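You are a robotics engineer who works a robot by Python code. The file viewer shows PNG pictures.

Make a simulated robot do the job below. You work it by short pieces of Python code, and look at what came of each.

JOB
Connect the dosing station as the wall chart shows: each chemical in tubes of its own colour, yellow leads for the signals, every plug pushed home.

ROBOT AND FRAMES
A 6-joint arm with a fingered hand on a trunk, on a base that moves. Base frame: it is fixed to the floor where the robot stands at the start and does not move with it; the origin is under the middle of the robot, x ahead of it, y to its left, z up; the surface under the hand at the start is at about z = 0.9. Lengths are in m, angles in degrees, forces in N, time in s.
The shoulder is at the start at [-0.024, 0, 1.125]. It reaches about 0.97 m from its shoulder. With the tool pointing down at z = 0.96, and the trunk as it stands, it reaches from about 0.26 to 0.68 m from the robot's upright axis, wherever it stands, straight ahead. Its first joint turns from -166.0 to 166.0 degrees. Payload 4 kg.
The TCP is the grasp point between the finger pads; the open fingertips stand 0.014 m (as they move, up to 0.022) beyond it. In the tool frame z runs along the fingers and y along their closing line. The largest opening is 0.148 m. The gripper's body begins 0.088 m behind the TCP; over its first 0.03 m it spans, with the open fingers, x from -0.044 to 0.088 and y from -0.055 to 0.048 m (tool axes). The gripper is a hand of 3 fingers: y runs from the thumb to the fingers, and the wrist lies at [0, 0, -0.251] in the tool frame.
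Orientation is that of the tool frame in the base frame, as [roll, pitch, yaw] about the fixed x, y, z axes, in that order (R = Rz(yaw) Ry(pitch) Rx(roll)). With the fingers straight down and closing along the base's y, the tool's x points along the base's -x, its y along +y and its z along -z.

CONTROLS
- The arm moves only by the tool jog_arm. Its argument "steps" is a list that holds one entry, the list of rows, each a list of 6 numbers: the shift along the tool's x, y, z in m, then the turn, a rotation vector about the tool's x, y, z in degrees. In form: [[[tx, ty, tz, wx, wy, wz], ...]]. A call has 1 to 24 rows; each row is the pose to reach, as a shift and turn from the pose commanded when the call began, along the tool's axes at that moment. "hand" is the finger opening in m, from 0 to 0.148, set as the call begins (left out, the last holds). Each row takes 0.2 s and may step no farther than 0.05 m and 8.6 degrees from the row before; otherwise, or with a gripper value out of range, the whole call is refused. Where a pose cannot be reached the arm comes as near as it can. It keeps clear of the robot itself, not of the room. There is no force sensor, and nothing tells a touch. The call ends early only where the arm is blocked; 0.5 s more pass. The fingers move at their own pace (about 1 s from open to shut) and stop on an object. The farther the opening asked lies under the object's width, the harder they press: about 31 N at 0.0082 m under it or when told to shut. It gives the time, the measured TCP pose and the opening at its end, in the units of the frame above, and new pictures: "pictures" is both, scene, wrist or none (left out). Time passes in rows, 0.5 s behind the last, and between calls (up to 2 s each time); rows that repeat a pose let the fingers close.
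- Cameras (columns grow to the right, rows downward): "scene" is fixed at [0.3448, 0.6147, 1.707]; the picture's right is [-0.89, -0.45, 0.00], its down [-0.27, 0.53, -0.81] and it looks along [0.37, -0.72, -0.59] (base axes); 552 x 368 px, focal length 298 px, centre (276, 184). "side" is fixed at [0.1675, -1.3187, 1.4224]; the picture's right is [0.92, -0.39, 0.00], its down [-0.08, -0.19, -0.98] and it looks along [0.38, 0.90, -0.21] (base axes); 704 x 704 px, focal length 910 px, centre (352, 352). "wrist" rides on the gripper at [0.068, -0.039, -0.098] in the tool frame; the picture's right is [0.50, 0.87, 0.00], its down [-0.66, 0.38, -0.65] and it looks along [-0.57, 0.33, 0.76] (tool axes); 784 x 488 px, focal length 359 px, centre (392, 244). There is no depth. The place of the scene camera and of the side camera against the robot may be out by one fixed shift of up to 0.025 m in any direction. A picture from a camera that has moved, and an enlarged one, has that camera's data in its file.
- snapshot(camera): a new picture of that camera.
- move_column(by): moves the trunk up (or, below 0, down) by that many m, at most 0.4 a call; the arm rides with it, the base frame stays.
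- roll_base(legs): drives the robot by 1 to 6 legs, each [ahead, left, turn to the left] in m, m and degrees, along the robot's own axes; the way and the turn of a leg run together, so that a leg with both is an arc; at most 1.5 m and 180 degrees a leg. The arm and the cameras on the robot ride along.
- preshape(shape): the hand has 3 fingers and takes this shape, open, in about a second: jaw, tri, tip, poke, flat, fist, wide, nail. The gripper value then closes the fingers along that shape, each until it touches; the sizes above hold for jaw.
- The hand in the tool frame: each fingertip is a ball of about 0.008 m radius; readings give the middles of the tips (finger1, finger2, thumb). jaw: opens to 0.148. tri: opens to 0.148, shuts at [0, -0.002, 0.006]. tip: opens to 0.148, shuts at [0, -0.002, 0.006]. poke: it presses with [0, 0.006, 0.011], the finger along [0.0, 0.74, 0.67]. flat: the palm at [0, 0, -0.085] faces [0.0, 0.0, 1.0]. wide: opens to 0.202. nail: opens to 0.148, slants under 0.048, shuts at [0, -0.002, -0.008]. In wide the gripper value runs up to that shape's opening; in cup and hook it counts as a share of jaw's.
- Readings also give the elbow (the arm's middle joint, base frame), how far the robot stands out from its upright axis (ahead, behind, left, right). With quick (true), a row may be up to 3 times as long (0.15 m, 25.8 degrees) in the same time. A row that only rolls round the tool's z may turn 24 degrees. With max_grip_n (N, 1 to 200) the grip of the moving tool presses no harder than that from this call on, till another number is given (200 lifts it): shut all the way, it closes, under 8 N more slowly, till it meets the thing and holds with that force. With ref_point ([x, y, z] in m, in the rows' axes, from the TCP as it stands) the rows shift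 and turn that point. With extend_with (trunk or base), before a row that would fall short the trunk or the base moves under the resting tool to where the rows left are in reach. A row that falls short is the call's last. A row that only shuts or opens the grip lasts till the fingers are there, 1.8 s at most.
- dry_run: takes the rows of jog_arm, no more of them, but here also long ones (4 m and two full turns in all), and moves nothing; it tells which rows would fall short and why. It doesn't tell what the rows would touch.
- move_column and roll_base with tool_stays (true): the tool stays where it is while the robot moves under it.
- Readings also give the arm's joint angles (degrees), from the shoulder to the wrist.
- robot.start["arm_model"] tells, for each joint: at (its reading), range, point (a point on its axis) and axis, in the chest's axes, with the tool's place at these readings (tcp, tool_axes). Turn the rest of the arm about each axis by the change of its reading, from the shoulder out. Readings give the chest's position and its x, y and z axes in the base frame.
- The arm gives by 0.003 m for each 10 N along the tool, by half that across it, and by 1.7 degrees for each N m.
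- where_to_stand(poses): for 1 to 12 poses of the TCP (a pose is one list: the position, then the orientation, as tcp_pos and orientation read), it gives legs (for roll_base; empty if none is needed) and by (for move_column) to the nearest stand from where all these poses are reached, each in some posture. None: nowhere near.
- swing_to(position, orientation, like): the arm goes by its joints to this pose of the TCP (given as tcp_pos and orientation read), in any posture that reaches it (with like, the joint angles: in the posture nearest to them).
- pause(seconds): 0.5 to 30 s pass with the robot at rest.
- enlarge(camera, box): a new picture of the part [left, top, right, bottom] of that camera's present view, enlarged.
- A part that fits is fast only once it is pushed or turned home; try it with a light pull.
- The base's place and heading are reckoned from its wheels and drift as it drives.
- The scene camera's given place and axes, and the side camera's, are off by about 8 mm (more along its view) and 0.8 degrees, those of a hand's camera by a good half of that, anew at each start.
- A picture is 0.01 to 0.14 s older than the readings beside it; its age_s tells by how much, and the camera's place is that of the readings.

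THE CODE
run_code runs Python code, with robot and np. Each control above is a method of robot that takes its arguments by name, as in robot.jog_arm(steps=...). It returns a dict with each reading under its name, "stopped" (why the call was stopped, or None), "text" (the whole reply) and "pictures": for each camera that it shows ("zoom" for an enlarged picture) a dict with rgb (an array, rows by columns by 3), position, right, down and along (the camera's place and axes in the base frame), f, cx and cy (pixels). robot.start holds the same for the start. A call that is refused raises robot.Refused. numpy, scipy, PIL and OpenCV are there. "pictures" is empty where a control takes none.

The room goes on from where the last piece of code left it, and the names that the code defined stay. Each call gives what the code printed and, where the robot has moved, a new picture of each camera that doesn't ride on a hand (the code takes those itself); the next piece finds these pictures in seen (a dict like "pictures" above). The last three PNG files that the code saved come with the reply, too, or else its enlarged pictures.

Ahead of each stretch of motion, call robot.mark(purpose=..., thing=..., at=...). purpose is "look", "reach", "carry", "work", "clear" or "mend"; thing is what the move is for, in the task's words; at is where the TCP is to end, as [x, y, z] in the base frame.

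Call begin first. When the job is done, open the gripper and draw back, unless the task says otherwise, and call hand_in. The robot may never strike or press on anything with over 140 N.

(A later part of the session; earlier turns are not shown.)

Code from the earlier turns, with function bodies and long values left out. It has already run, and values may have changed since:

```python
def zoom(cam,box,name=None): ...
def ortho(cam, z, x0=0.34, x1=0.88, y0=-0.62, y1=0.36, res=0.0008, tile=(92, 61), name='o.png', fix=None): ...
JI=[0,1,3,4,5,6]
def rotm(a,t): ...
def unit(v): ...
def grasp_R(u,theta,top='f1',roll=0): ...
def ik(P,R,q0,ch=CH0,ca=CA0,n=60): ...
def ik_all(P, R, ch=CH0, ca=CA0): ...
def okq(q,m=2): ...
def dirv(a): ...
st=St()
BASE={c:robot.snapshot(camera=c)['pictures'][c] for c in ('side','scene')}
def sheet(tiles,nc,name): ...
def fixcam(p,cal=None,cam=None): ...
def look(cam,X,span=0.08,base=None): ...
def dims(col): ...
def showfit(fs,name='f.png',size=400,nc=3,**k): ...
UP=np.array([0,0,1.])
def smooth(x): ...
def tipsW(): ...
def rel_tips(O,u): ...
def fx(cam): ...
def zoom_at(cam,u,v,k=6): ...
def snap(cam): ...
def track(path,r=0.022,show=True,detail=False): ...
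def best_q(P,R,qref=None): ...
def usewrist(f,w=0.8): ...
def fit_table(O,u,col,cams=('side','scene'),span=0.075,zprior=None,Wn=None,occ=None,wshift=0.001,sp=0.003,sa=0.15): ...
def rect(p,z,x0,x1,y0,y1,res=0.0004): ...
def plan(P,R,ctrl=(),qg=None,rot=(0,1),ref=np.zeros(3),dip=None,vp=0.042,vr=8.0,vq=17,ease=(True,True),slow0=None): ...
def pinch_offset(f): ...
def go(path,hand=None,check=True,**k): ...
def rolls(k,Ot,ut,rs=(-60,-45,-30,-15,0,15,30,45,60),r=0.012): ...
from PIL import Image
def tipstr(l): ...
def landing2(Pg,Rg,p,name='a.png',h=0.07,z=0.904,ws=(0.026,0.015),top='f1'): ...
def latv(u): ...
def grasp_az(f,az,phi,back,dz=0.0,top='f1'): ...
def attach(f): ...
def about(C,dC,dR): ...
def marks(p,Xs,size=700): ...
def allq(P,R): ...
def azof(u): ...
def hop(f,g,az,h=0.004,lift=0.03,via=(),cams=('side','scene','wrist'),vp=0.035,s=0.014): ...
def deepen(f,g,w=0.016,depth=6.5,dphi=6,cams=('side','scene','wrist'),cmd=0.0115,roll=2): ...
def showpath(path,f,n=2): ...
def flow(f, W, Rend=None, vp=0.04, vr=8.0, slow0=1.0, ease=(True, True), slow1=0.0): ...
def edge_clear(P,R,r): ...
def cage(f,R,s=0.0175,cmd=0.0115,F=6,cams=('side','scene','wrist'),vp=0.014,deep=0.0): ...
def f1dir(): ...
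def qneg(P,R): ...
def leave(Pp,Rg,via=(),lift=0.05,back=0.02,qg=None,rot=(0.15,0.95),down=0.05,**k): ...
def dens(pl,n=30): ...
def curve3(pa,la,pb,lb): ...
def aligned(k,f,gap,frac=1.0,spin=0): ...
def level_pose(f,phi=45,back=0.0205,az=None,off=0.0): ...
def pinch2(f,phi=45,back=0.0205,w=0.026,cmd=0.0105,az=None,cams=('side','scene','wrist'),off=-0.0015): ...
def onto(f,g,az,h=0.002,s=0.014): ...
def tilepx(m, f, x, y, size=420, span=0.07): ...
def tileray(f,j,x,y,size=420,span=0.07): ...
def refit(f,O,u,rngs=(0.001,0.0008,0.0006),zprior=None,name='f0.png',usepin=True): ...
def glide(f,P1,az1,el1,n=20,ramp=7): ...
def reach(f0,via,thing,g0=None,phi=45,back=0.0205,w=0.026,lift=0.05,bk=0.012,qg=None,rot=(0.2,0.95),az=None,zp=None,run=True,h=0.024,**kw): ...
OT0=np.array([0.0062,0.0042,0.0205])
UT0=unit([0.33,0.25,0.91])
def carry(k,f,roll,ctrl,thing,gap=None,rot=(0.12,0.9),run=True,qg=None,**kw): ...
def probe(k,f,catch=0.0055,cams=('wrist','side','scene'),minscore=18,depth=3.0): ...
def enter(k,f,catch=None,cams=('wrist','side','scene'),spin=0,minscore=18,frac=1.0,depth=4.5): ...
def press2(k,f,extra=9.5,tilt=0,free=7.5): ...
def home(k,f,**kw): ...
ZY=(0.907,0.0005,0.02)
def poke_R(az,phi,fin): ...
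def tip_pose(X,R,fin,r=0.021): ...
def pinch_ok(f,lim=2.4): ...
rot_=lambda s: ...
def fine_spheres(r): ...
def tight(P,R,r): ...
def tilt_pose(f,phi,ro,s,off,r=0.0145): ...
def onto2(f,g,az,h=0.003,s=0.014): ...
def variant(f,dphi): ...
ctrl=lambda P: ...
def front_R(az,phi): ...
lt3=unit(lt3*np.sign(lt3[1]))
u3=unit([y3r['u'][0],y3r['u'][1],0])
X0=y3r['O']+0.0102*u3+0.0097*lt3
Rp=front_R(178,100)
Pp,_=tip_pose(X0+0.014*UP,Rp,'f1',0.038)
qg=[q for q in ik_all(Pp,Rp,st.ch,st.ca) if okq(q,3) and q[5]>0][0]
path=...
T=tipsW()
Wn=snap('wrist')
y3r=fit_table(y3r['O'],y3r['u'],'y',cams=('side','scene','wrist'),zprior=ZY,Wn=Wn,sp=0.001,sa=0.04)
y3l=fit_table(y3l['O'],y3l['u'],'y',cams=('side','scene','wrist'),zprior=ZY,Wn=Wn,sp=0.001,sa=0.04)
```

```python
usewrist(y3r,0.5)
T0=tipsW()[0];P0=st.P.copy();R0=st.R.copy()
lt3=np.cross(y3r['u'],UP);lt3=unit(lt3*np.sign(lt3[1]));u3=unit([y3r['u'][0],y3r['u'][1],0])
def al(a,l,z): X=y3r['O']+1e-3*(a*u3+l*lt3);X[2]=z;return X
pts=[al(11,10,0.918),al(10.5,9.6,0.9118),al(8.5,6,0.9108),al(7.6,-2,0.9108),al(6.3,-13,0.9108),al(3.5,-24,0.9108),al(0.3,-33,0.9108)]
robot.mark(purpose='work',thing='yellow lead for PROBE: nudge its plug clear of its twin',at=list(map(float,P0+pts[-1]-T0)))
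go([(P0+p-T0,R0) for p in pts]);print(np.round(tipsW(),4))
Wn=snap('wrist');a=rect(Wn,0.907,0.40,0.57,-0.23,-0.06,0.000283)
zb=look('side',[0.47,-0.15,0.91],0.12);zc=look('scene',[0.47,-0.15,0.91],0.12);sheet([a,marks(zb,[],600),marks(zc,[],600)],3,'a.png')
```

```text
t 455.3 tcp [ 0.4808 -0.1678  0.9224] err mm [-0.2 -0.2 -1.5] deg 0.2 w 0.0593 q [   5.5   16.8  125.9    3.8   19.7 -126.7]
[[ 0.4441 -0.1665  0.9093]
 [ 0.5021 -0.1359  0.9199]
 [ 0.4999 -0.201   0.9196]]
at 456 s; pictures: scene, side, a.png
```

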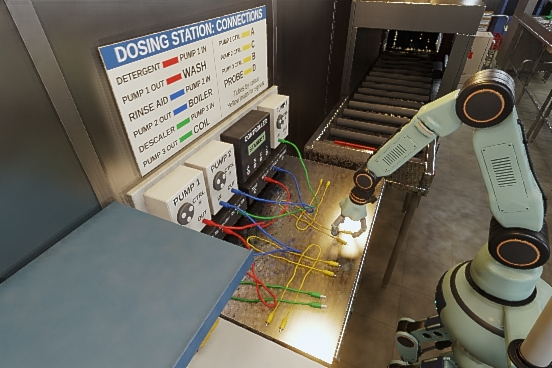

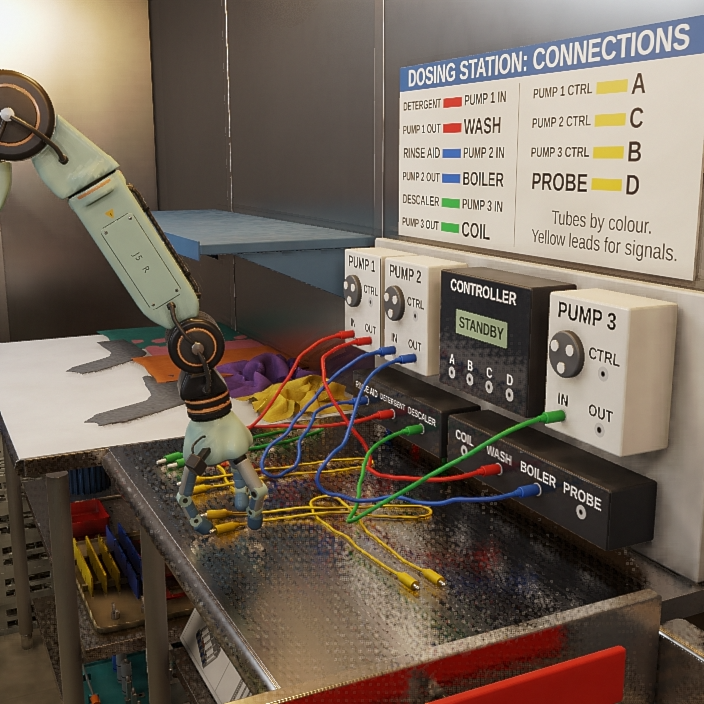

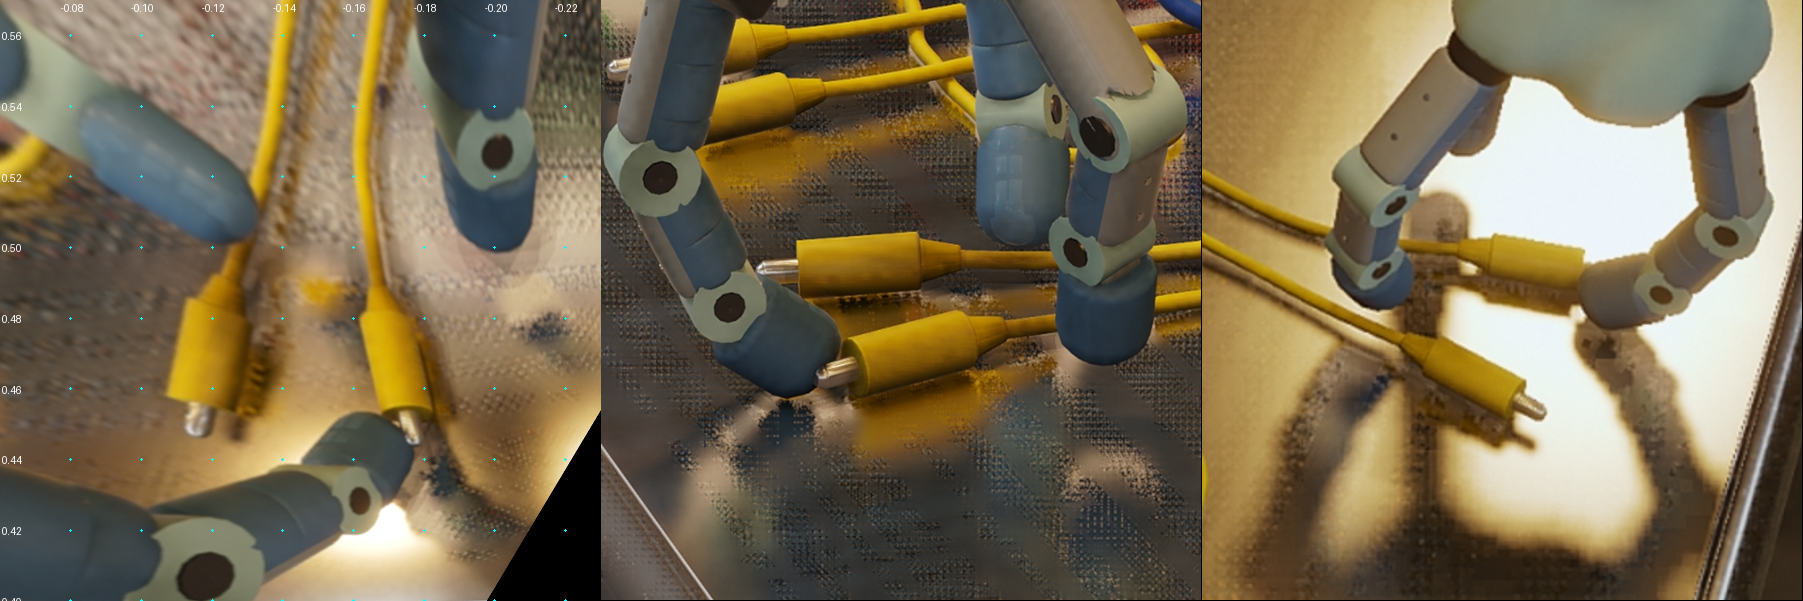

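```python
y3r=fit_table(np.array([0.4535,-0.175,0.907]),dirv(-166),'y',cams=('side','scene','wrist'),zprior=ZY,Wn=Wn,sp=0.002,sa=0.08)
Pg,Rg=level_pose(y3r,45,0.0205)
qg=best_q(Pg+0.024*UP,Rg)
path=plan(Pg+0.024*UP,Rg,ctrl=[st.P+0.035*UP+0.004*lt3],qg=qg,rot=(0.12,1.0),slow0=0.3);qs,bad,worst=track(path,r=0.038)
assert not bad
robot.mark(purpose='reach',thing='yellow lead plug for PROBE',at=list(map(float,Pg)))
go(path)
Wn=snap('wrist')
f=fit_table(y3r['O'],y3r['u'],'y',cams=('side','scene','wrist'),zprior=ZY,Wn=Wn,sp=0.0015,sa=0.06)
g=fit_table(y3l['O'],y3l['u'],'y',cams=('side','scene','wrist'),zprior=ZY,Wn=Wn,sp=0.001,sa=0.04)
showfit([f,g],'f0.png',380,3);Pg,Rg=level_pose(f,45,0.0205);landing2(Pg,Rg,Wn,ws=(0.024,0.013))
```

```text
fit [ 0.4532 -0.1753  0.9066] [-0.9733 -0.2296  0.0012] az -166.7 el 0.1 [('side', 40, 0.04), ('scene', 35, 0.12), ('wrist', 36, 0.07)] shift mm [-0.02 -0.01 -0.12 -0.    0.03 -0.01]
  score 68
 rows 11 q end [   0.   45.   81.   -9.   91. -130.] min|J6| 22 bad [] clear {'table': (0.0097, 'f1tip', 0)}
 t 458.0 tcp [ 0.4722 -0.1704  0.9376] err mm [ 1.   0.7 -0.4] deg 0.39 w 0.0593 q [   0.    45.    80.3   -9.4   91.3 -129.3]
 fit [ 0.4495 -0.1701  0.9065] [-0.9947 -0.1027  0.0009] az -174.1 el 0.0 [('side', 46, 0.03), ('scene', 51, 0.09), ('wrist', 48, 0.06)] shift mm [-0.04 -0.05 -0.25  0.04  0.29 -0.78]
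  score 75
 fit [ 0.4556 -0.1173  0.9067] [-0.98    0.1992 -0.0016] az 168.5 el -0.1 [('side', 43, 0.05), ('scene', 52, 0.12), ('wrist', 23, 0.02)] shift mm [ 0.05 -0.09 -0.14  0.08  0.38 -1.18]
  score 73
at 458 s; pictures: scene, side, f0.png, a.png
```

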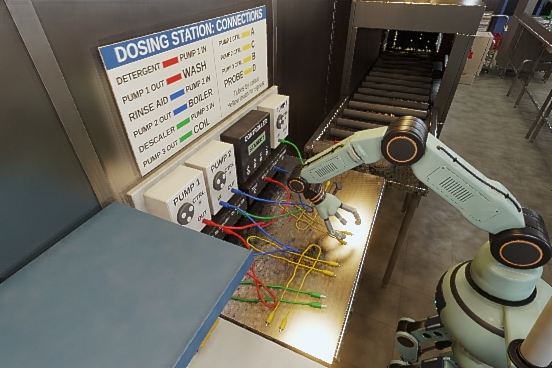

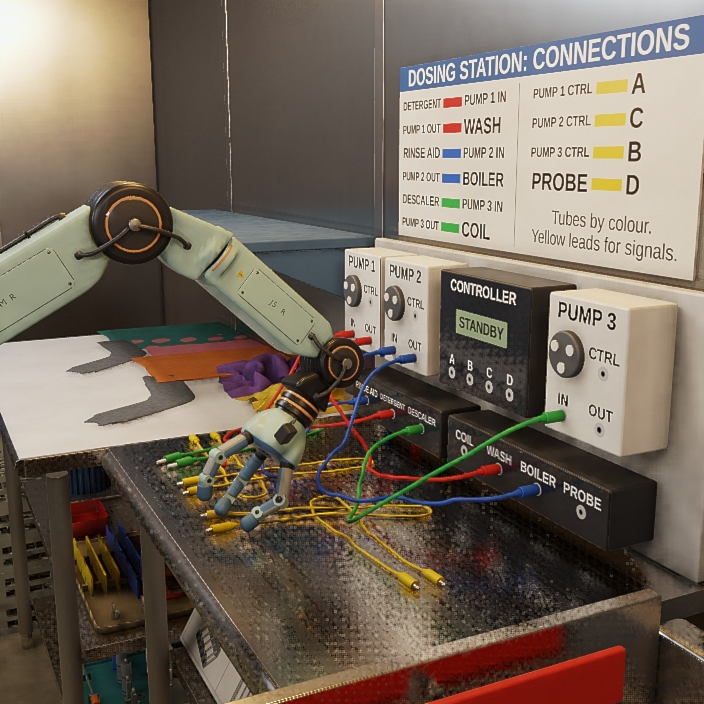

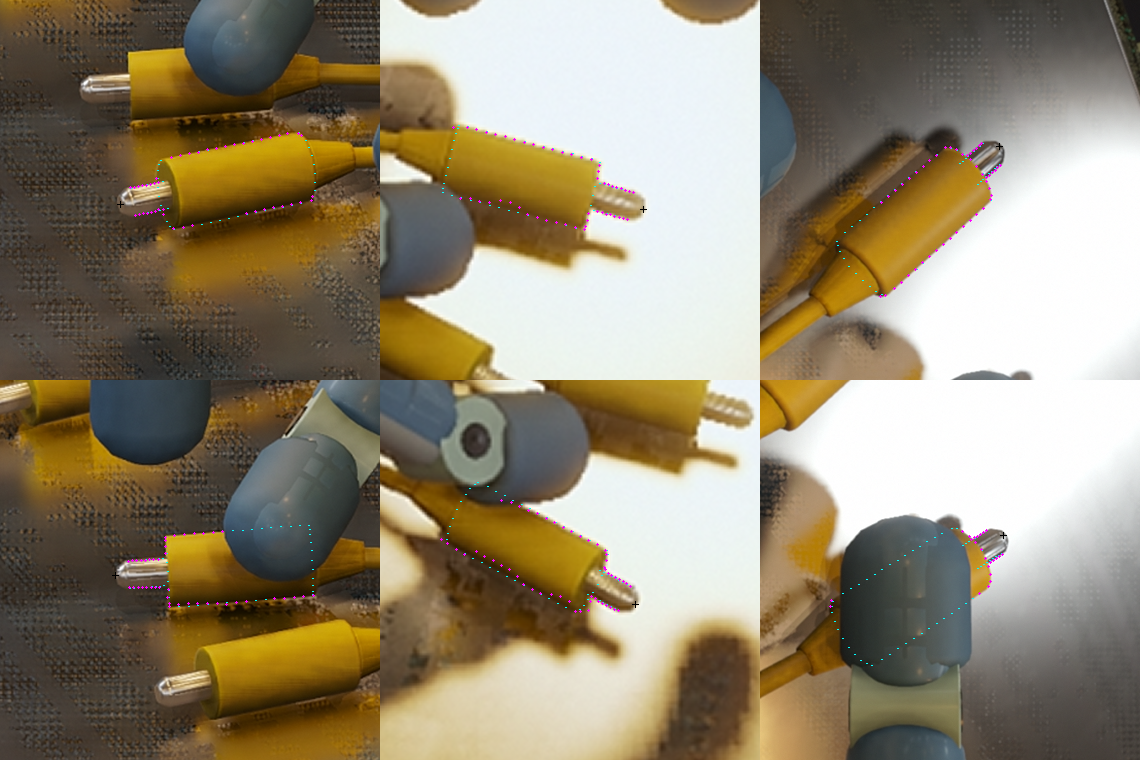

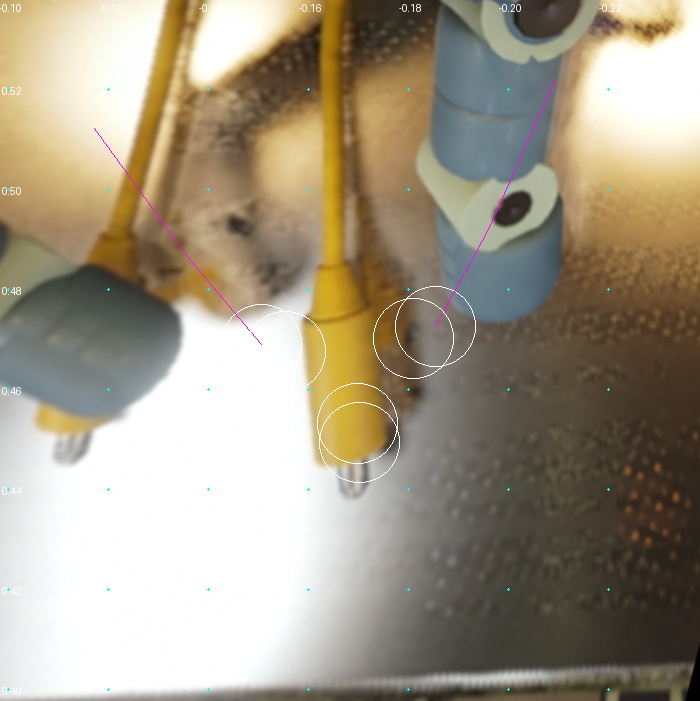

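```python
def pinch(f,phi=45,back=0.0205,w=None,cmd=None,az=None,cams=('side','scene','wrist'),shift=0.0,setw=False,F=6):
    col=f['col'];Rb=dims(col)['Rb'];w=w or 2*Rb+0.011;cmd=cmd or 2*Rb-0.0045
    az=azof(f['u']) if az is None else az
    Pg,Rg=grasp_az(f,az,phi,back);lt=latv(dirv(az))
    Pg=Pg+(0.00745-Rb)*UP
    Po=Pg+(0.001+(w/2+0.008-0.0145)*0.5*np.cos(np.radians(phi)))*UP+shift*lt
    go(plan(Po,Rg,vp=0.014 if not setw else 0.009,ease=(setw,True)),hand=w if setw else None)
    T=tipsW();C=(T[1]+T[2])/2;dl=np.clip((f['O']-back*unit([f['u'][0],f['u'][1],0])-C)@lt,-0.003,0.003);dz=np.clip(T[2][2]-0.909,-0.001,0.003)+0.0028
    print('  open',rel_tips(f['O'],f['u']))
    P0=st.P.copy();R0=st.R.copy()
    go([(P0-a*dz*UP+dl*lt,R0) for a in (0.4,0.75,1.0)],hand=cmd,max_grip_n=F);print(tipstr(st.r),np.round(tipsW()[:,2],4))
    g=attach(fit_table(f['O'],f['u'],col,cams=cams,zprior=(0.9005+Rb+0.0003,0.0007,0.03),sp=0.002,sa=0.1,wshift=0.0005));showfit([g],'f0.png',420,3);print(rel_tips(g['O'],g['u']),pinch_offset(g));return g
usewrist(f,0.6)
f=pinch(f,setw=True)
if pinch_ok(f,3.0):
    robot.mark(purpose='carry',thing='yellow plug: rest it on its twin for a deeper grip',at=list(map(float,onto(f,g,azof(g['u']))[0])))
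    f=hop(f,g,azof(g['u']),h=0.003,lift=0.03)
```

```text
t 459.5 tcp [ 0.4669 -0.1683  0.9197] err mm [-1.1 -0.1  0.5] deg 0.48 w 0.0231 q [   1.9   47.    80.    -5.5   90.4 -126. ]
  open [[-0.9, 0.4, 23.4], [-19.6, -16.7, 3.0], [-20.0, 14.5, 4.1]]
 t 460.7 tcp [ 0.4685 -0.1706  0.9168] err mm [ 1.5 -1.2  1.4] deg 0.15 w 0.0143 q [   2.    47.4   79.7   -5.7   90.3 -126. ]
f1 r  7.4 t  0.7 z  2.0 | f2 r 13.7 t -2.1 z  5.7 | th r 11.6 t  0.4 z  5.0 [0.9206 0.9092 0.9094]
 fit [ 0.4488 -0.1725  0.9065] [-0.9849 -0.1728 -0.0068] az -170.0 el -0.4 [('side', 25, 0.03), ('scene', 32, 0.08), ('wrist', 20, 0.06)] shift mm [ 0.06 -0.   -0.25  0.08  0.34 -0.27]
  score 47
[[-13.3, 0.5, 14.1], [-20.1, -11.4, 2.5], [-19.4, 11.8, 2.8]] (np.float64(2.6626158269531244), np.float64(-19.734789896748136))
 rows 6 q end [   4.   45.   81.    9.   91. -112.] min|J6| 90 bad [] clear {'table': (0.0075, 'f2tip', 0)}
 t 462.4 tcp [ 0.4675 -0.121   0.9316] err mm [-1.5  0.7 -1.6] deg 0.41 w 0.0126 q [   3.8   45.1   81.4    8.8   90.4 -112.1]
f1 r  8.7 t  0.7 z  4.1 | f2 r 14.1 t -0.2 z  5.9 | th r 14.3 t -0.8 z  6.1 [0.9349 0.9226 0.9217]
 fit [ 0.4493 -0.1149  0.9191] [-0.959   0.2832 -0.0121] az 163.5 el -0.7 [('side', 36, 0.06), ('scene', 32, 0.12), ('wrist', 15, 0.03)] shift mm [ 0.41  0.23 -0.32  0.05  0.09 -0.08]
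 in hand [0.0036 0.0032 0.0224] [0.5953 0.3642 0.7162] phi 44.3 tips [[-10.3, 0.1, 15.6], [-19.7, -11.6, 3.2], [-20.7, 12.6, 2.3]] score 57
(np.float64(2.772792791623427), np.float64(-20.20244146730029)) anvil rel [-13.4   0.6  -0.6  -5. ]
at 462 s; pictures: scene, side, f0.png, f1.png
```

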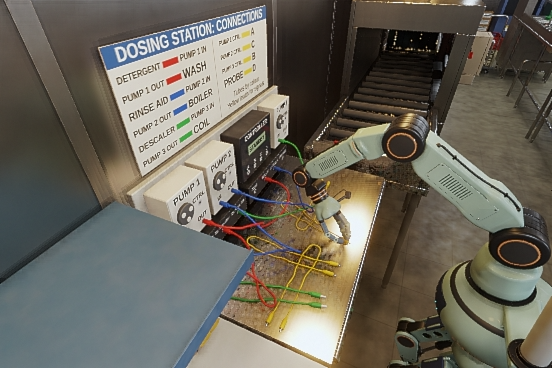

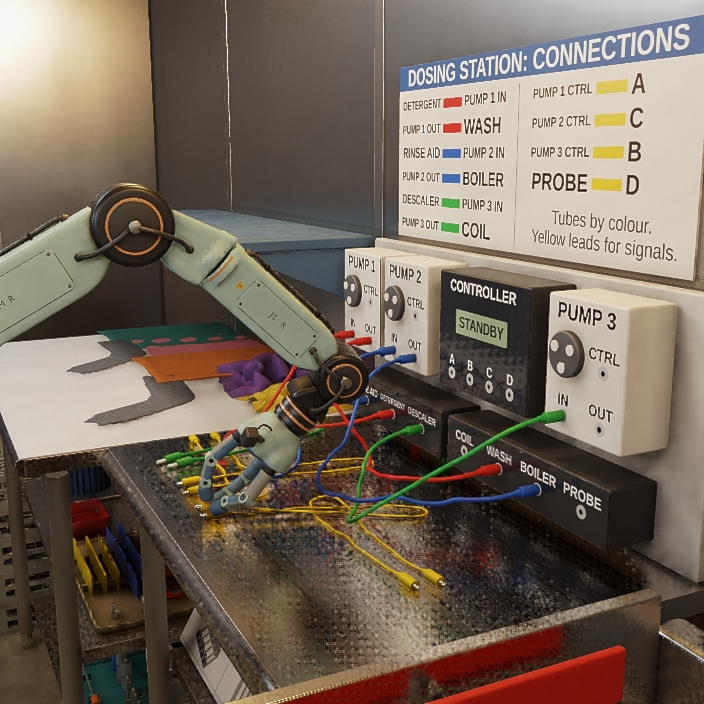

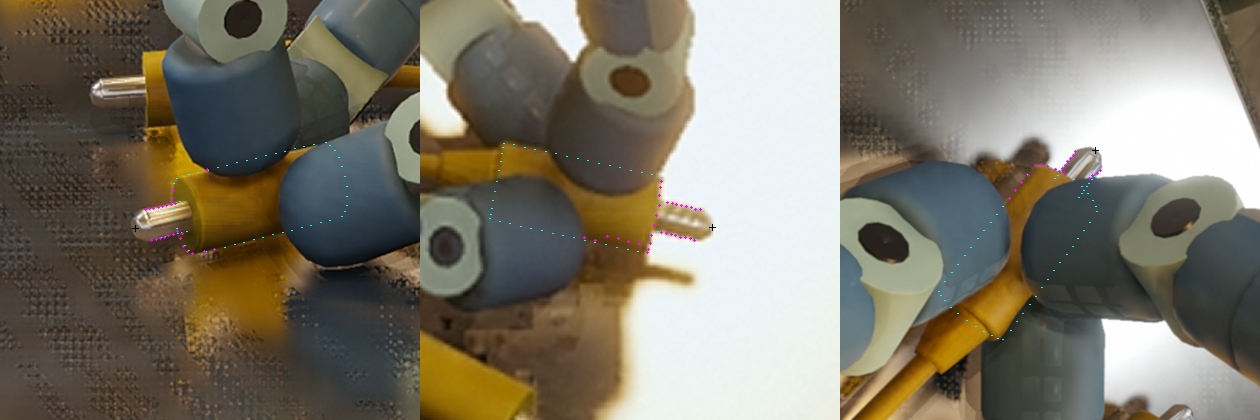

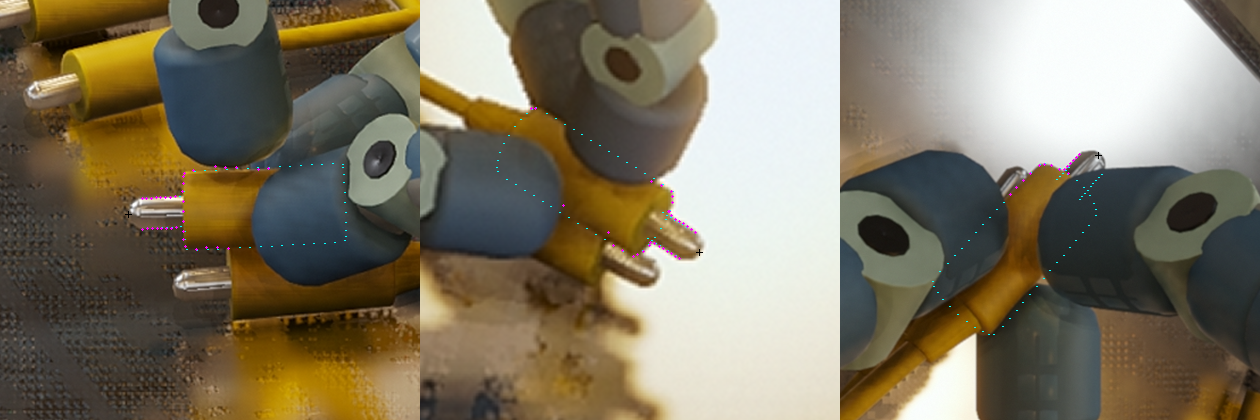

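```python
robot.mark(purpose='reach',thing='yellow plug (deeper grip)',at=list(map(float,st.P-0.009*UP)))
print(allq(*about((tipsW()[1]+tipsW()[2])/2,-0.008*UP,rotm(latv(unit([f['u'][0],f['u'][1],0])),-np.radians(20)))))
```

```text
[]
at 462 s; pictures: none, as the robot has not moved
```

```python
for dp in (14,16,17,18,19,20):
    P,R=about((tipsW()[1]+tipsW()[2])/2,-0.008*UP,rotm(latv(unit([f['u'][0],f['u'][1],0])),-np.radians(dp)))
    q,e=ik(P,R,st.q.copy(),st.ch,st.ca,60);print(dp,np.round(q[JI],1),round(e,5),np.round(P-0.251*R[:,2],3),np.round(P-0.11*R[:,2],3))
```

```text
14 [   4.4   56.    68.9   10.4  106.  -112.2] 1e-05 [ 0.677 -0.18   1.053] [ 0.561 -0.147  0.98 ]
16 [   4.5   57.5   67.    10.7  108.3 -112.1] 0.0 [ 0.681 -0.181  1.045] [ 0.563 -0.148  0.977]
17 [   4.6   58.2   66.1   10.8  109.4 -112.1] 0.0 [ 0.684 -0.182  1.041] [ 0.564 -0.148  0.975]
18 [   4.6   59.    65.2   11.   110.6 -112. ] 0.0 [ 0.686 -0.183  1.037] [ 0.565 -0.148  0.973]
19 [   4.6   59.8   64.2   11.1  111.8 -112. ] 0.0 [ 0.688 -0.183  1.033] [ 0.566 -0.149  0.971]
20 [   4.7   60.5   63.3   11.3  112.9 -111.9] 0.0 [ 0.69  -0.184  1.029] [ 0.567 -0.149  0.97 ]
at 462 s; pictures: none, as the robot has not moved
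```

```python
f=deepen(f,g,w=0.014,depth=6.5,dphi=19,cmd=0.0095,roll=0)
```

```text
f1 r 10.0 t -0.3 z  3.6 | f2 r 15.2 t -0.2 z  6.5 | th r 14.6 t -0.1 z  6.6 0.0135 463.7
f1 r 10.0 t -0.3 z  3.6 | f2 r 14.0 t -0.5 z  6.3 | th r 13.4 t  0.1 z  5.6 0.0129 464.4 [0.9314 0.9154 0.9155]
 fit [ 0.4491 -0.1146  0.9189] [-0.9652  0.2615 -0.0022] az 164.8 el -0.1 [('side', 34, 0.1), ('scene', 31, 0.08), ('wrist', 19, 0.11)] shift mm [ 0.22  0.14 -0.2   0.35  0.05 -0.06]
 in hand [0.0043 0.003  0.0225] [0.3806 0.2111 0.9003] phi 25.8 tips [[-14.9, 1.0, 12.5], [-19.8, -11.8, -3.5], [-20.3, 12.3, -3.4]] score 59
(np.float64(-3.441301567000429), np.float64(-20.03790519287948)) anvil rel [-13.1  -0.1  -1.1  -3.7]
at 464 s; pictures: scene, side, f1.png
```

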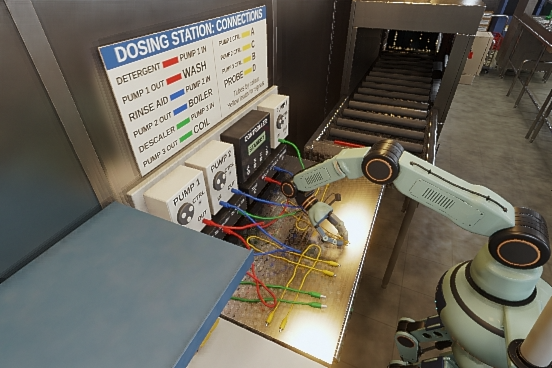

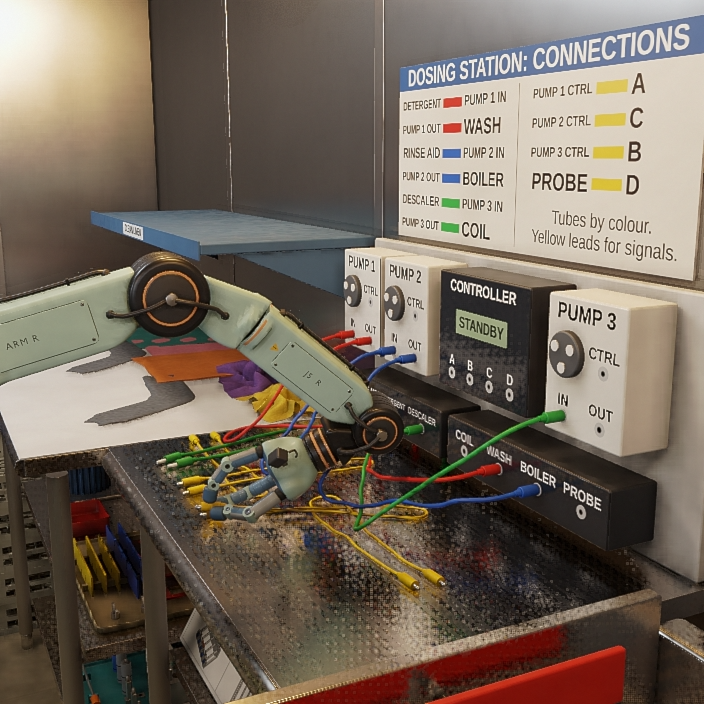

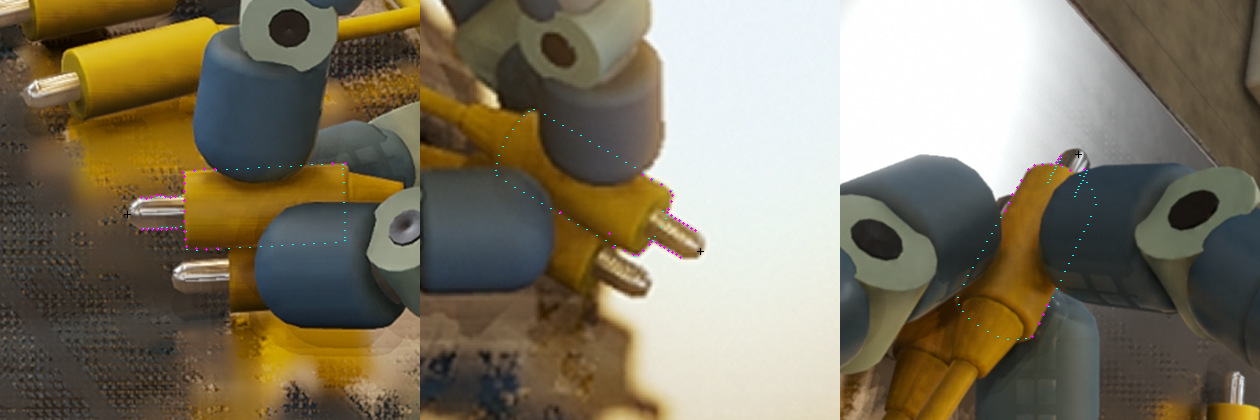

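```python
f=deepen(f,g,w=0.015,depth=8.2,dphi=0,cmd=0.0095,roll=0)
```

```text
f1 r 13.1 t  0.3 z  4.2 | f2 r 14.0 t -0.5 z  6.3 | th r 15.2 t  0.7 z  5.3 0.0152 465.7
f1 r 12.6 t -0.1 z  5.4 | f2 r 12.6 t -1.2 z  4.4 | th r 12.5 t -0.5 z  5.5 0.0138 466.6 [0.9303 0.9147 0.9128]
 fit [ 0.4483 -0.1146  0.9184] [-0.9768  0.2124 -0.0291] az 167.7 el -1.7 [('side', 34, 0.11), ('scene', 32, 0.05), ('wrist', 22, 0.1)] shift mm [ 0.36  0.12 -0.52  0.74  0.06 -0.12]
 in hand [0.0072 0.0027 0.0221] [0.384  0.1557 0.9101] phi 24.5 tips [[-13.2, -0.3, 11.5], [-22.1, -11.5, -4.3], [-20.4, 10.5, -6.2]] score 59
(np.float64(-5.280528666744436), np.float64(-21.275029103058337)) anvil rel [-13.6  -1.   -0.9  -0.8]
at 467 s; pictures: scene, side, f1.png
```

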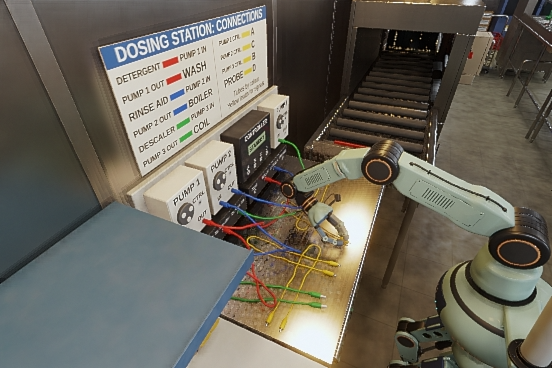

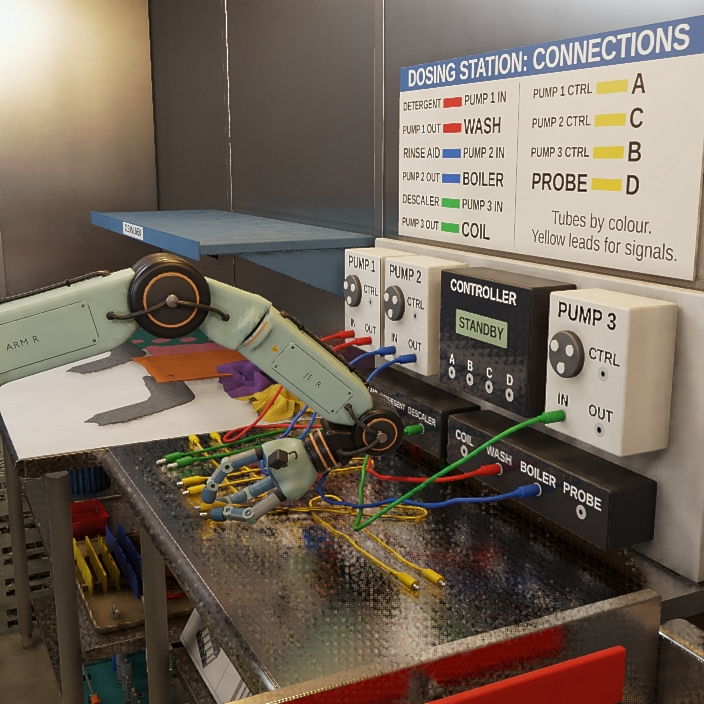

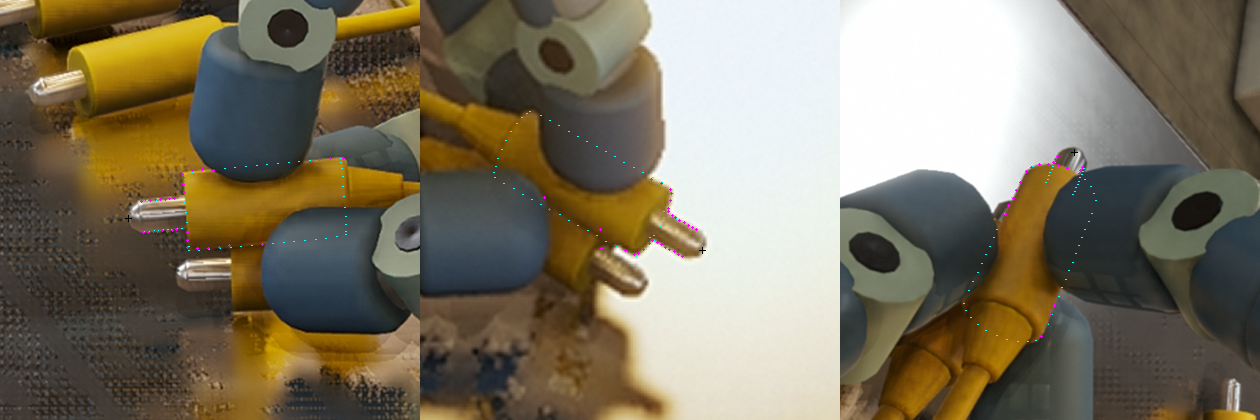

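```python
W=[(0.458,-0.122,0.975,160,-2),(0.445,-0.135,1.085,128,10),(0.44,-0.175,1.21,82,27),(0.455,-0.245,1.33,36,44),(0.475,-0.325,1.44,0,56),(0.49,-0.40,1.52,-15,61)]
path=flow(f,W,slow0=1.0,vp=0.042,vr=8.3);qs,bad,worst=track(path,r=0.014);showpath(path,f)
print([np.round(P_-0.251*R_[:,2],2).tolist() for P_,R_ in path[::3]]);print([round(float(np.linalg.norm(P_-np.array([0.65,-0.17,0.91]))),2) for P_,R_ in path[::2]])
rolls('D',f['Ot'],f['ut'],rs=(-45,-30,-15,0,15,30))
```

```text
rows 27 q end [ 45. -10. 123. 159.  72. -82.] min|J6| 72 bad [(4, [15.0, 44.0, 80.0, 28.0, 115.0, -97.0], 0), (5, [18.0, 42.0, 83.0, 33.0, 116.0, -94.0], 0), (6, [21.0, 39.0, 87.0, 38.0, 116.0, -90.0], 0), (7, [25.0, 36.0, 91.0, 44.0, 117.0, -87.0], 0), (8, [28.0, 33.0, 95.0, 49.0, 117.0, -84.0], 0), (9, [31.0, 30.0, 99.0, 54.0, 116.0, -82.0], 0), (10, [35.0, 27.0, 104.0, 60.0, 116.0, -80.0], 0), (11, [38.0, 24.0, 109.0, 65.0, 116.0, -78.0], 0), (12, [41.0, 21.0, 113.0, 71.0, 115.0, -77.0], 0), (13, [44.0, 18.0, 117.0, 77.0, 115.0, -75.0], 0), (14, [47.0, 15.0, 121.0, 83.0, 114.0, -74.0], 0)] clear {'table': (0.0123, 'thtip', 0)}
0 [ 0.4684 -0.12    0.9308] [   5.   58.   66.   12.  111. -111.] az 167 el -2 f1 up 0.90
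2 [ 0.4556 -0.1229  0.9889] [   8.   49.   74.   17.  111. -106.] az 157 el -2 f1 up 0.90
4 [ 0.4488 -0.1282  1.0422] [ 15.  44.  80.  28. 115. -97.] az 142 el 4 f1 up 0.94
6 [ 0.4446 -0.136   1.0902] [ 21.  39.  87.  38. 116. -90.] az 126 el 11 f1 up 0.97
8 [ 0.4413 -0.1472  1.1353] [ 28.  33.  95.  49. 117. -84.] az 111 el 16 f1 up 0.98
10 [ 0.4397 -0.161   1.1766] [ 35.  27. 104.  60. 116. -80.] az 95 el 22 f1 up 0.99
12 [ 0.4404 -0.1786  1.2177] [ 41.  21. 113.  71. 115. -77.] az 79 el 28 f1 up 0.99
14 [ 0.4438 -0.1996  1.2575] [ 47.  15. 121.  83. 114. -74.] az 64 el 34 f1 up 0.98
16 [ 0.4494 -0.2236  1.2971] [ 50.   8. 129.  97. 111. -72.] az 48 el 40 f1 up 0.96
18 [ 0.4567 -0.2516  1.3399] [ 52.   1. 134. 112. 106. -70.] az 33 el 45 f1 up 0.93
20 [ 0.4647 -0.282   1.384 ] [ 50.  -6. 138. 128.  98. -70.] az 17 el 50 f1 up 0.89
22 [ 0.4741 -0.321   1.4352] [ 46. -11. 136. 145.  86. -75.] az 1 el 56 f1 up 0.85
24 [ 0.485  -0.3738  1.4935] [ 44. -11. 128. 156.  75. -81.] az -11 el 60 f1 up 0.81
26 [ 0.49 -0.4   1.52] [ 45. -10. 123. 159.  72. -82.] az -15 el 61 f1 up 0.80
[[0.68, -0.18, 1.04], [0.64, -0.25, 1.12], [0.58, -0.34, 1.15], [0.49, -0.4, 1.18], [0.39, -0.42, 1.2], [0.31, -0.41, 1.22], [0.26, -0.38, 1.25], [0.25, -0.33, 1.29], [0.28, -0.33, 1.35]]
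[0.19, 0.22, 0.24, 0.28, 0.31, 0.34, 0.37, 0.41, 0.44, 0.48, 0.52, 0.57, 0.64, 0.67]
now [   4.5   60.3   63.5   11.2  112.  -111.8]
-45 [ 23  42  79 109  45 -12] {'panel': (0.0034, 'f1tip')}
-30 [ 21  40  81 109  37 -25] {'panel': (0.0034, 'f1tip')}
-15 [ 19  37  84 113  29 -42] {'panel': (0.0034, 'f1tip')}
0 [ 16  36  86 126  23 -66] {'panel': (0.0034, 'f1tip')}
15 [  14   35   88  150   19 -102] {'panel': (0.0034, 'f1tip')}
30 [ 11  35  90  -4 -21  40] {'panel': (0.0034, 'f1tip')}
at 467 s; pictures: none, as the robot has not moved
```

```python
W=[(0.458,-0.122,0.975,160,-3),(0.447,-0.135,1.085,128,3),(0.445,-0.175,1.21,84,20),(0.46,-0.245,1.33,40,39),(0.478,-0.325,1.44,10,53),(0.49,-0.385,1.51,-3,58)]
path=flow(f,W,slow0=1.0,vp=0.045,vr=8.4);qs,bad,worst=track(path,r=0.014);print(max(q[5] for q in qs))
assert not bad
robot.mark(purpose='carry',thing='yellow lead for D: draw it out from under the tubes',at=[0.49,-0.44,1.55])
go(path);print(tipstr(st.r))
z=zoom('side',[180,380,480,620],'a.png')
z=look('scene',[0.58,-0.27,0.95],0.42);Image.fromarray(z['rgb']).resize((1104,736)).save('b.png')
```

```text
rows 25 q end [ 50.  -8. 121. 146.  78. -68.] min|J6| 78 bad [] clear {'table': (0.013, 'thtip', 0)}
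112.80536927154633
 t 469.7 tcp [ 0.445  -0.1864  1.2299] err mm [-1.5 -1.6 -0.4] deg 0.33 w 0.0131 q [ 42.8  17.8 111.4  70.6 112.4 -72.3]
 t 472.8 tcp [ 0.4914 -0.3856  1.5086] err mm [ 1.4 -0.6 -1.4] deg 0.51 w 0.0125 q [ 50.1  -7.9 121.4 146.3  78.  -68.5]
f1 r 12.4 t  0.7 z  5.0 | f2 r 13.5 t  0.3 z  4.8 | th r 14.1 t -0.4 z  6.1
at 473 s; pictures: scene, side, a.png, b.png
```

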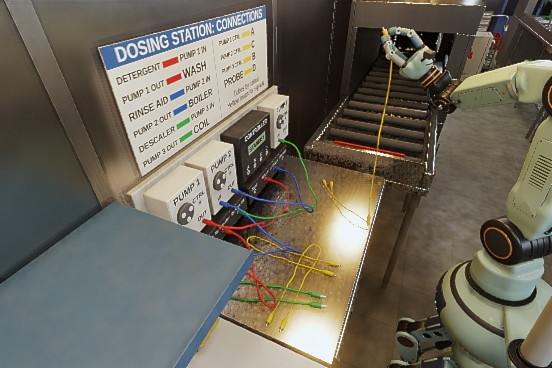

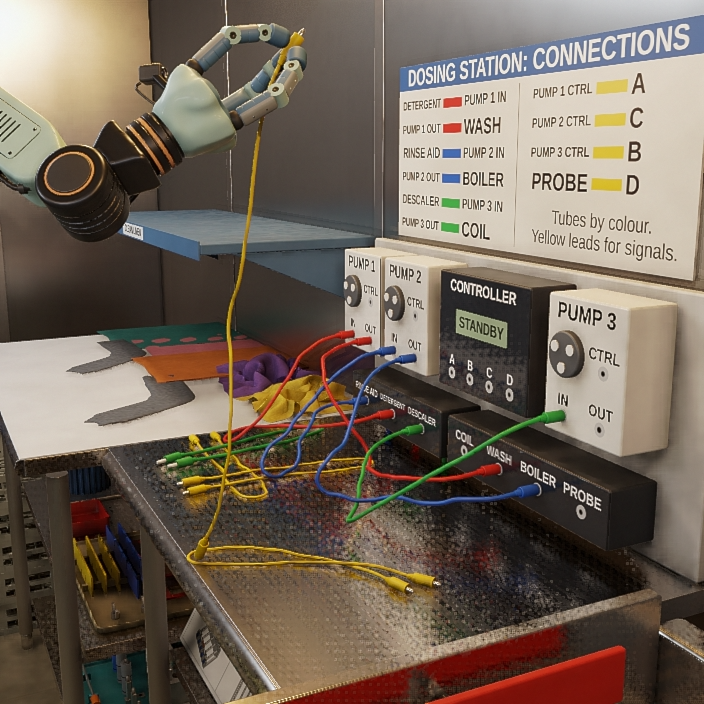

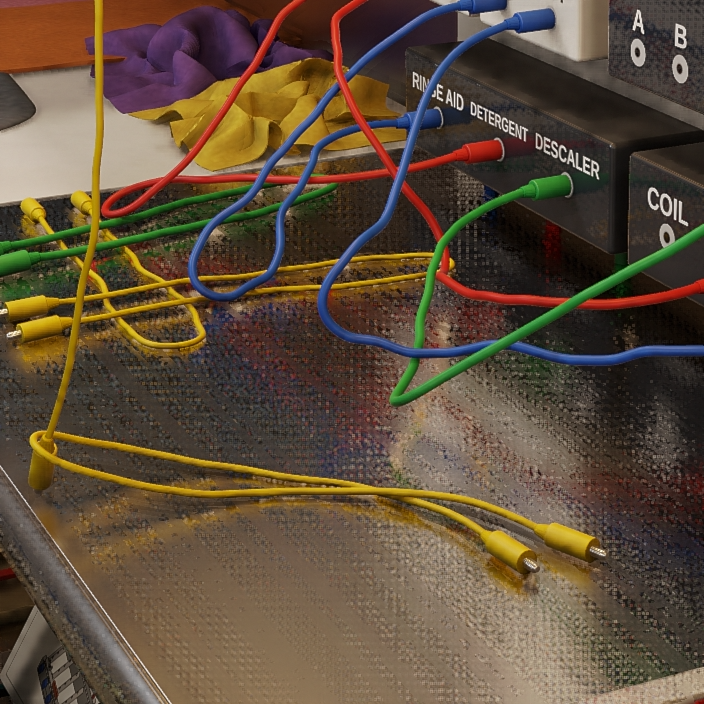

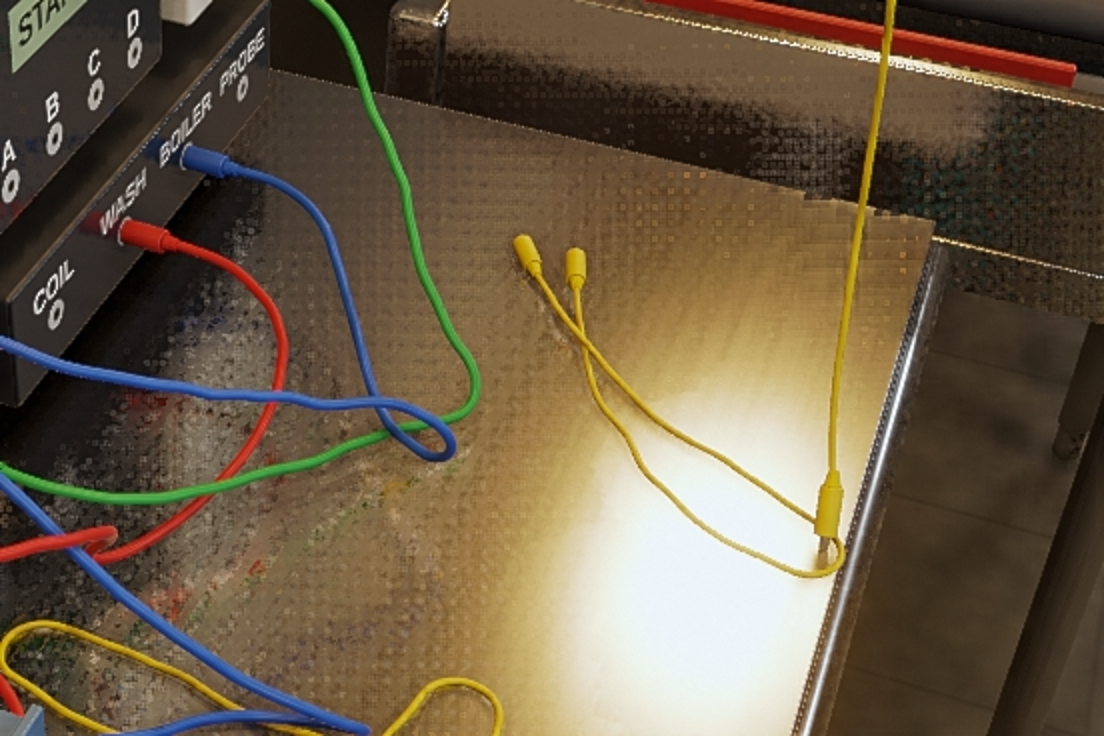

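```python
sb=fixcam(BASE['side'],cam='side');cb=fixcam(BASE['scene'],cam='scene')
zs=fixcam(zoom_at('side',205,555,7));zc=fixcam(zoom_at('scene',370,218,7))
sheet([marks(zs,[],600),marks(zc,[],600)],2,'a.png')
_=ortho('scene',0.904,0.36,0.72,-0.52,-0.15,0.0005,name='b.png',fix=fx('scene'))
```

```text
at 474 s; pictures: a.png, b.png
```

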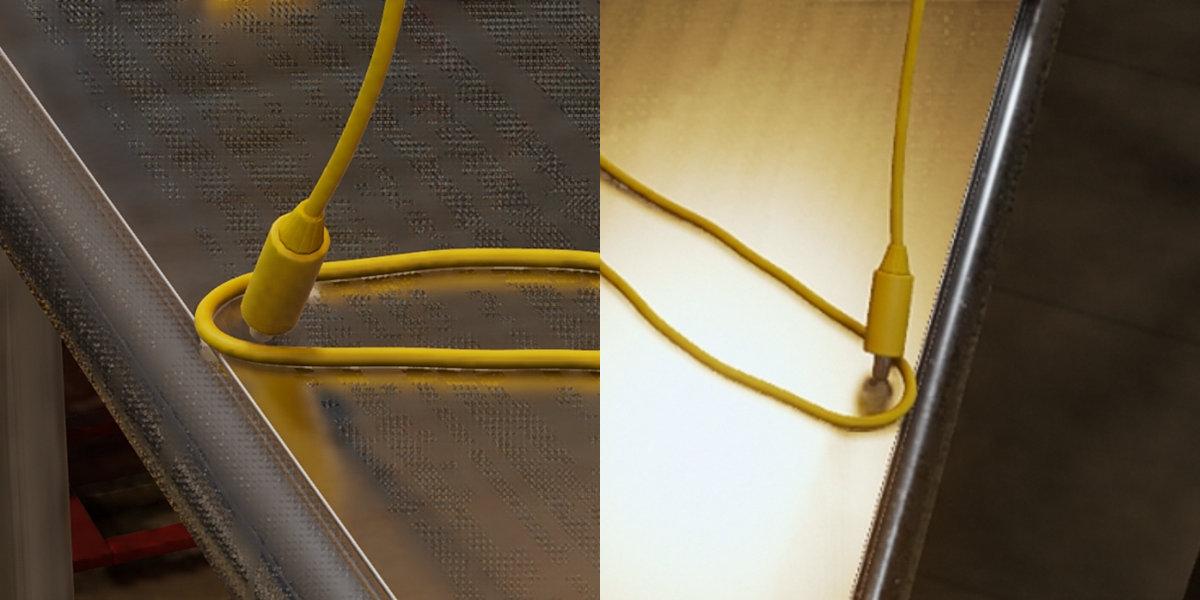

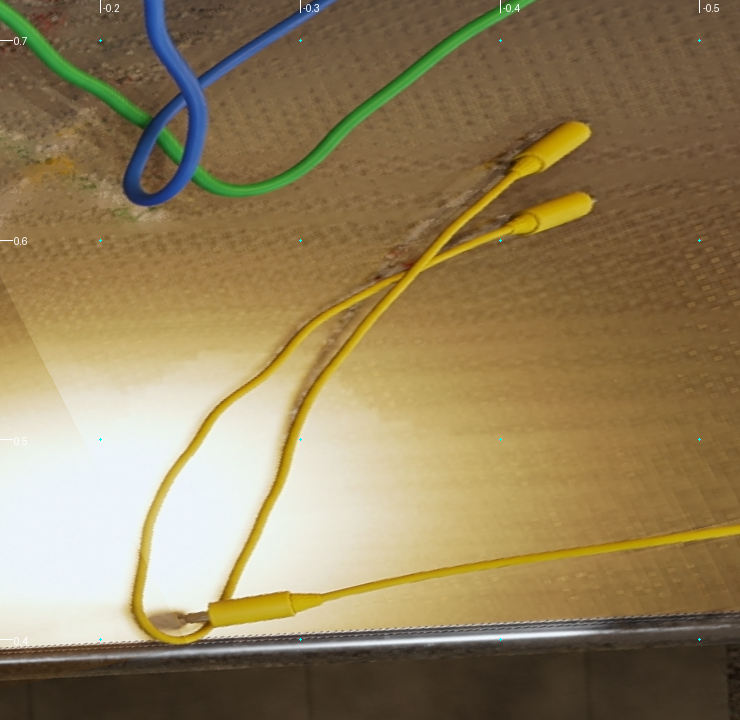

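```python
P0=st.P.copy();R0=st.R.copy();P1=np.array([0.503,-0.47,1.535]);n=10
ss=[smooth((i+1)/n) for i in range(n)];zs_=[0.25,0.5,0.62,0.7,0.77,0.84,0.9,0.95,0.98,1]
path=[(np.r_[P0[:2]+s*(P1-P0)[:2],P0[2]+z_*(P1[2]-P0[2])],R0) for s,z_ in zip(ss,zs_)];st.planq=None
qs,bad,worst=track(path,r=0.014);assert not bad
go(path);print(tipstr(st.r))
z=zoom('side',[180,450,480,690],'a.png')
```

```text
rows 10 q end [ 57.   2. 106. 142.  78. -60.] min|J6| 77 bad [] clear {}
 t 476.5 tcp [ 0.5038 -0.4687  1.5348] err mm [ 0.8  1.3 -0.2] deg 0.06 w 0.0131 q [ 57.    2.  106.3 142.   77.6 -60. ]
f1 r 12.4 t  0.7 z  5.0 | f2 r 13.5 t  0.3 z  4.8 | th r 13.6 t -0.4 z  4.4
at 477 s; pictures: scene, side, a.png
```

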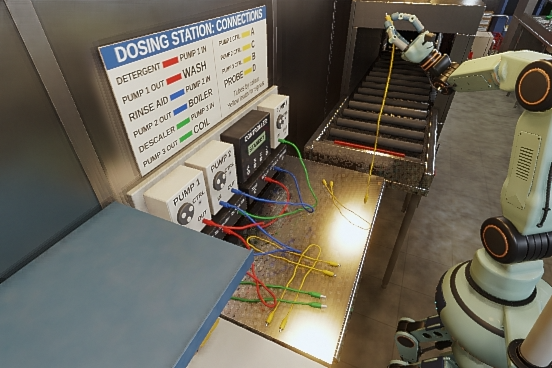

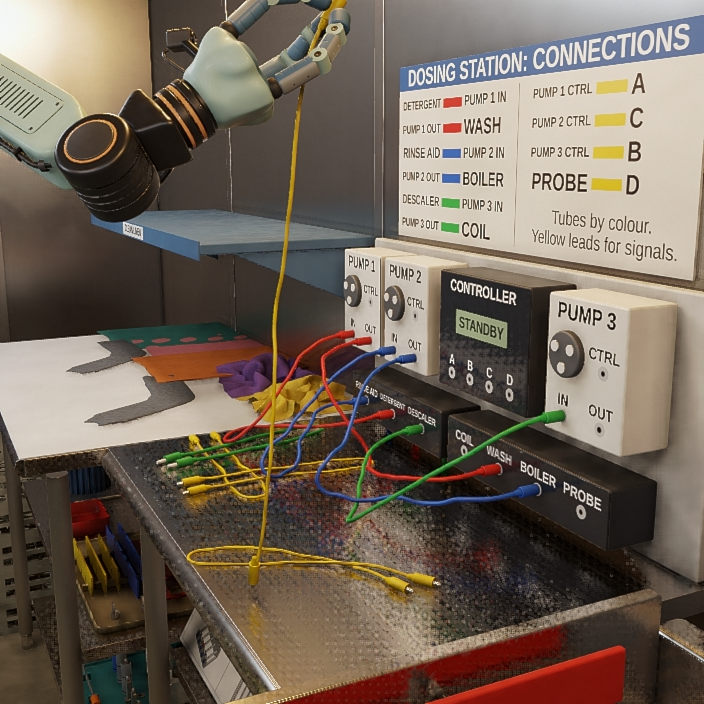

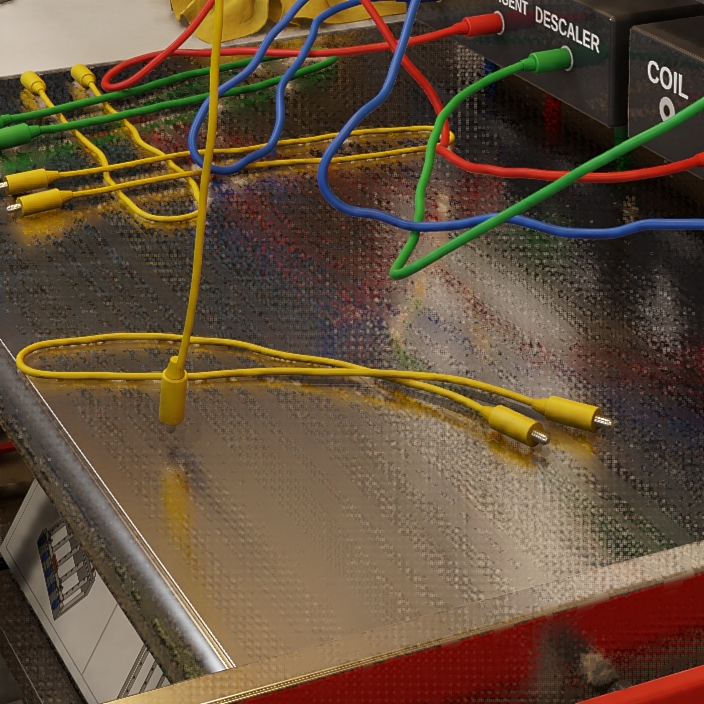

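```python
zs=fixcam(zoom_at('side',262,585,6));zc=fixcam(zoom_at('scene',367,197,6))
sheet([marks(zs,[],600),marks(zc,[],600)],2,'a.png')
```

```text
at 479 s; pictures: a.png
```

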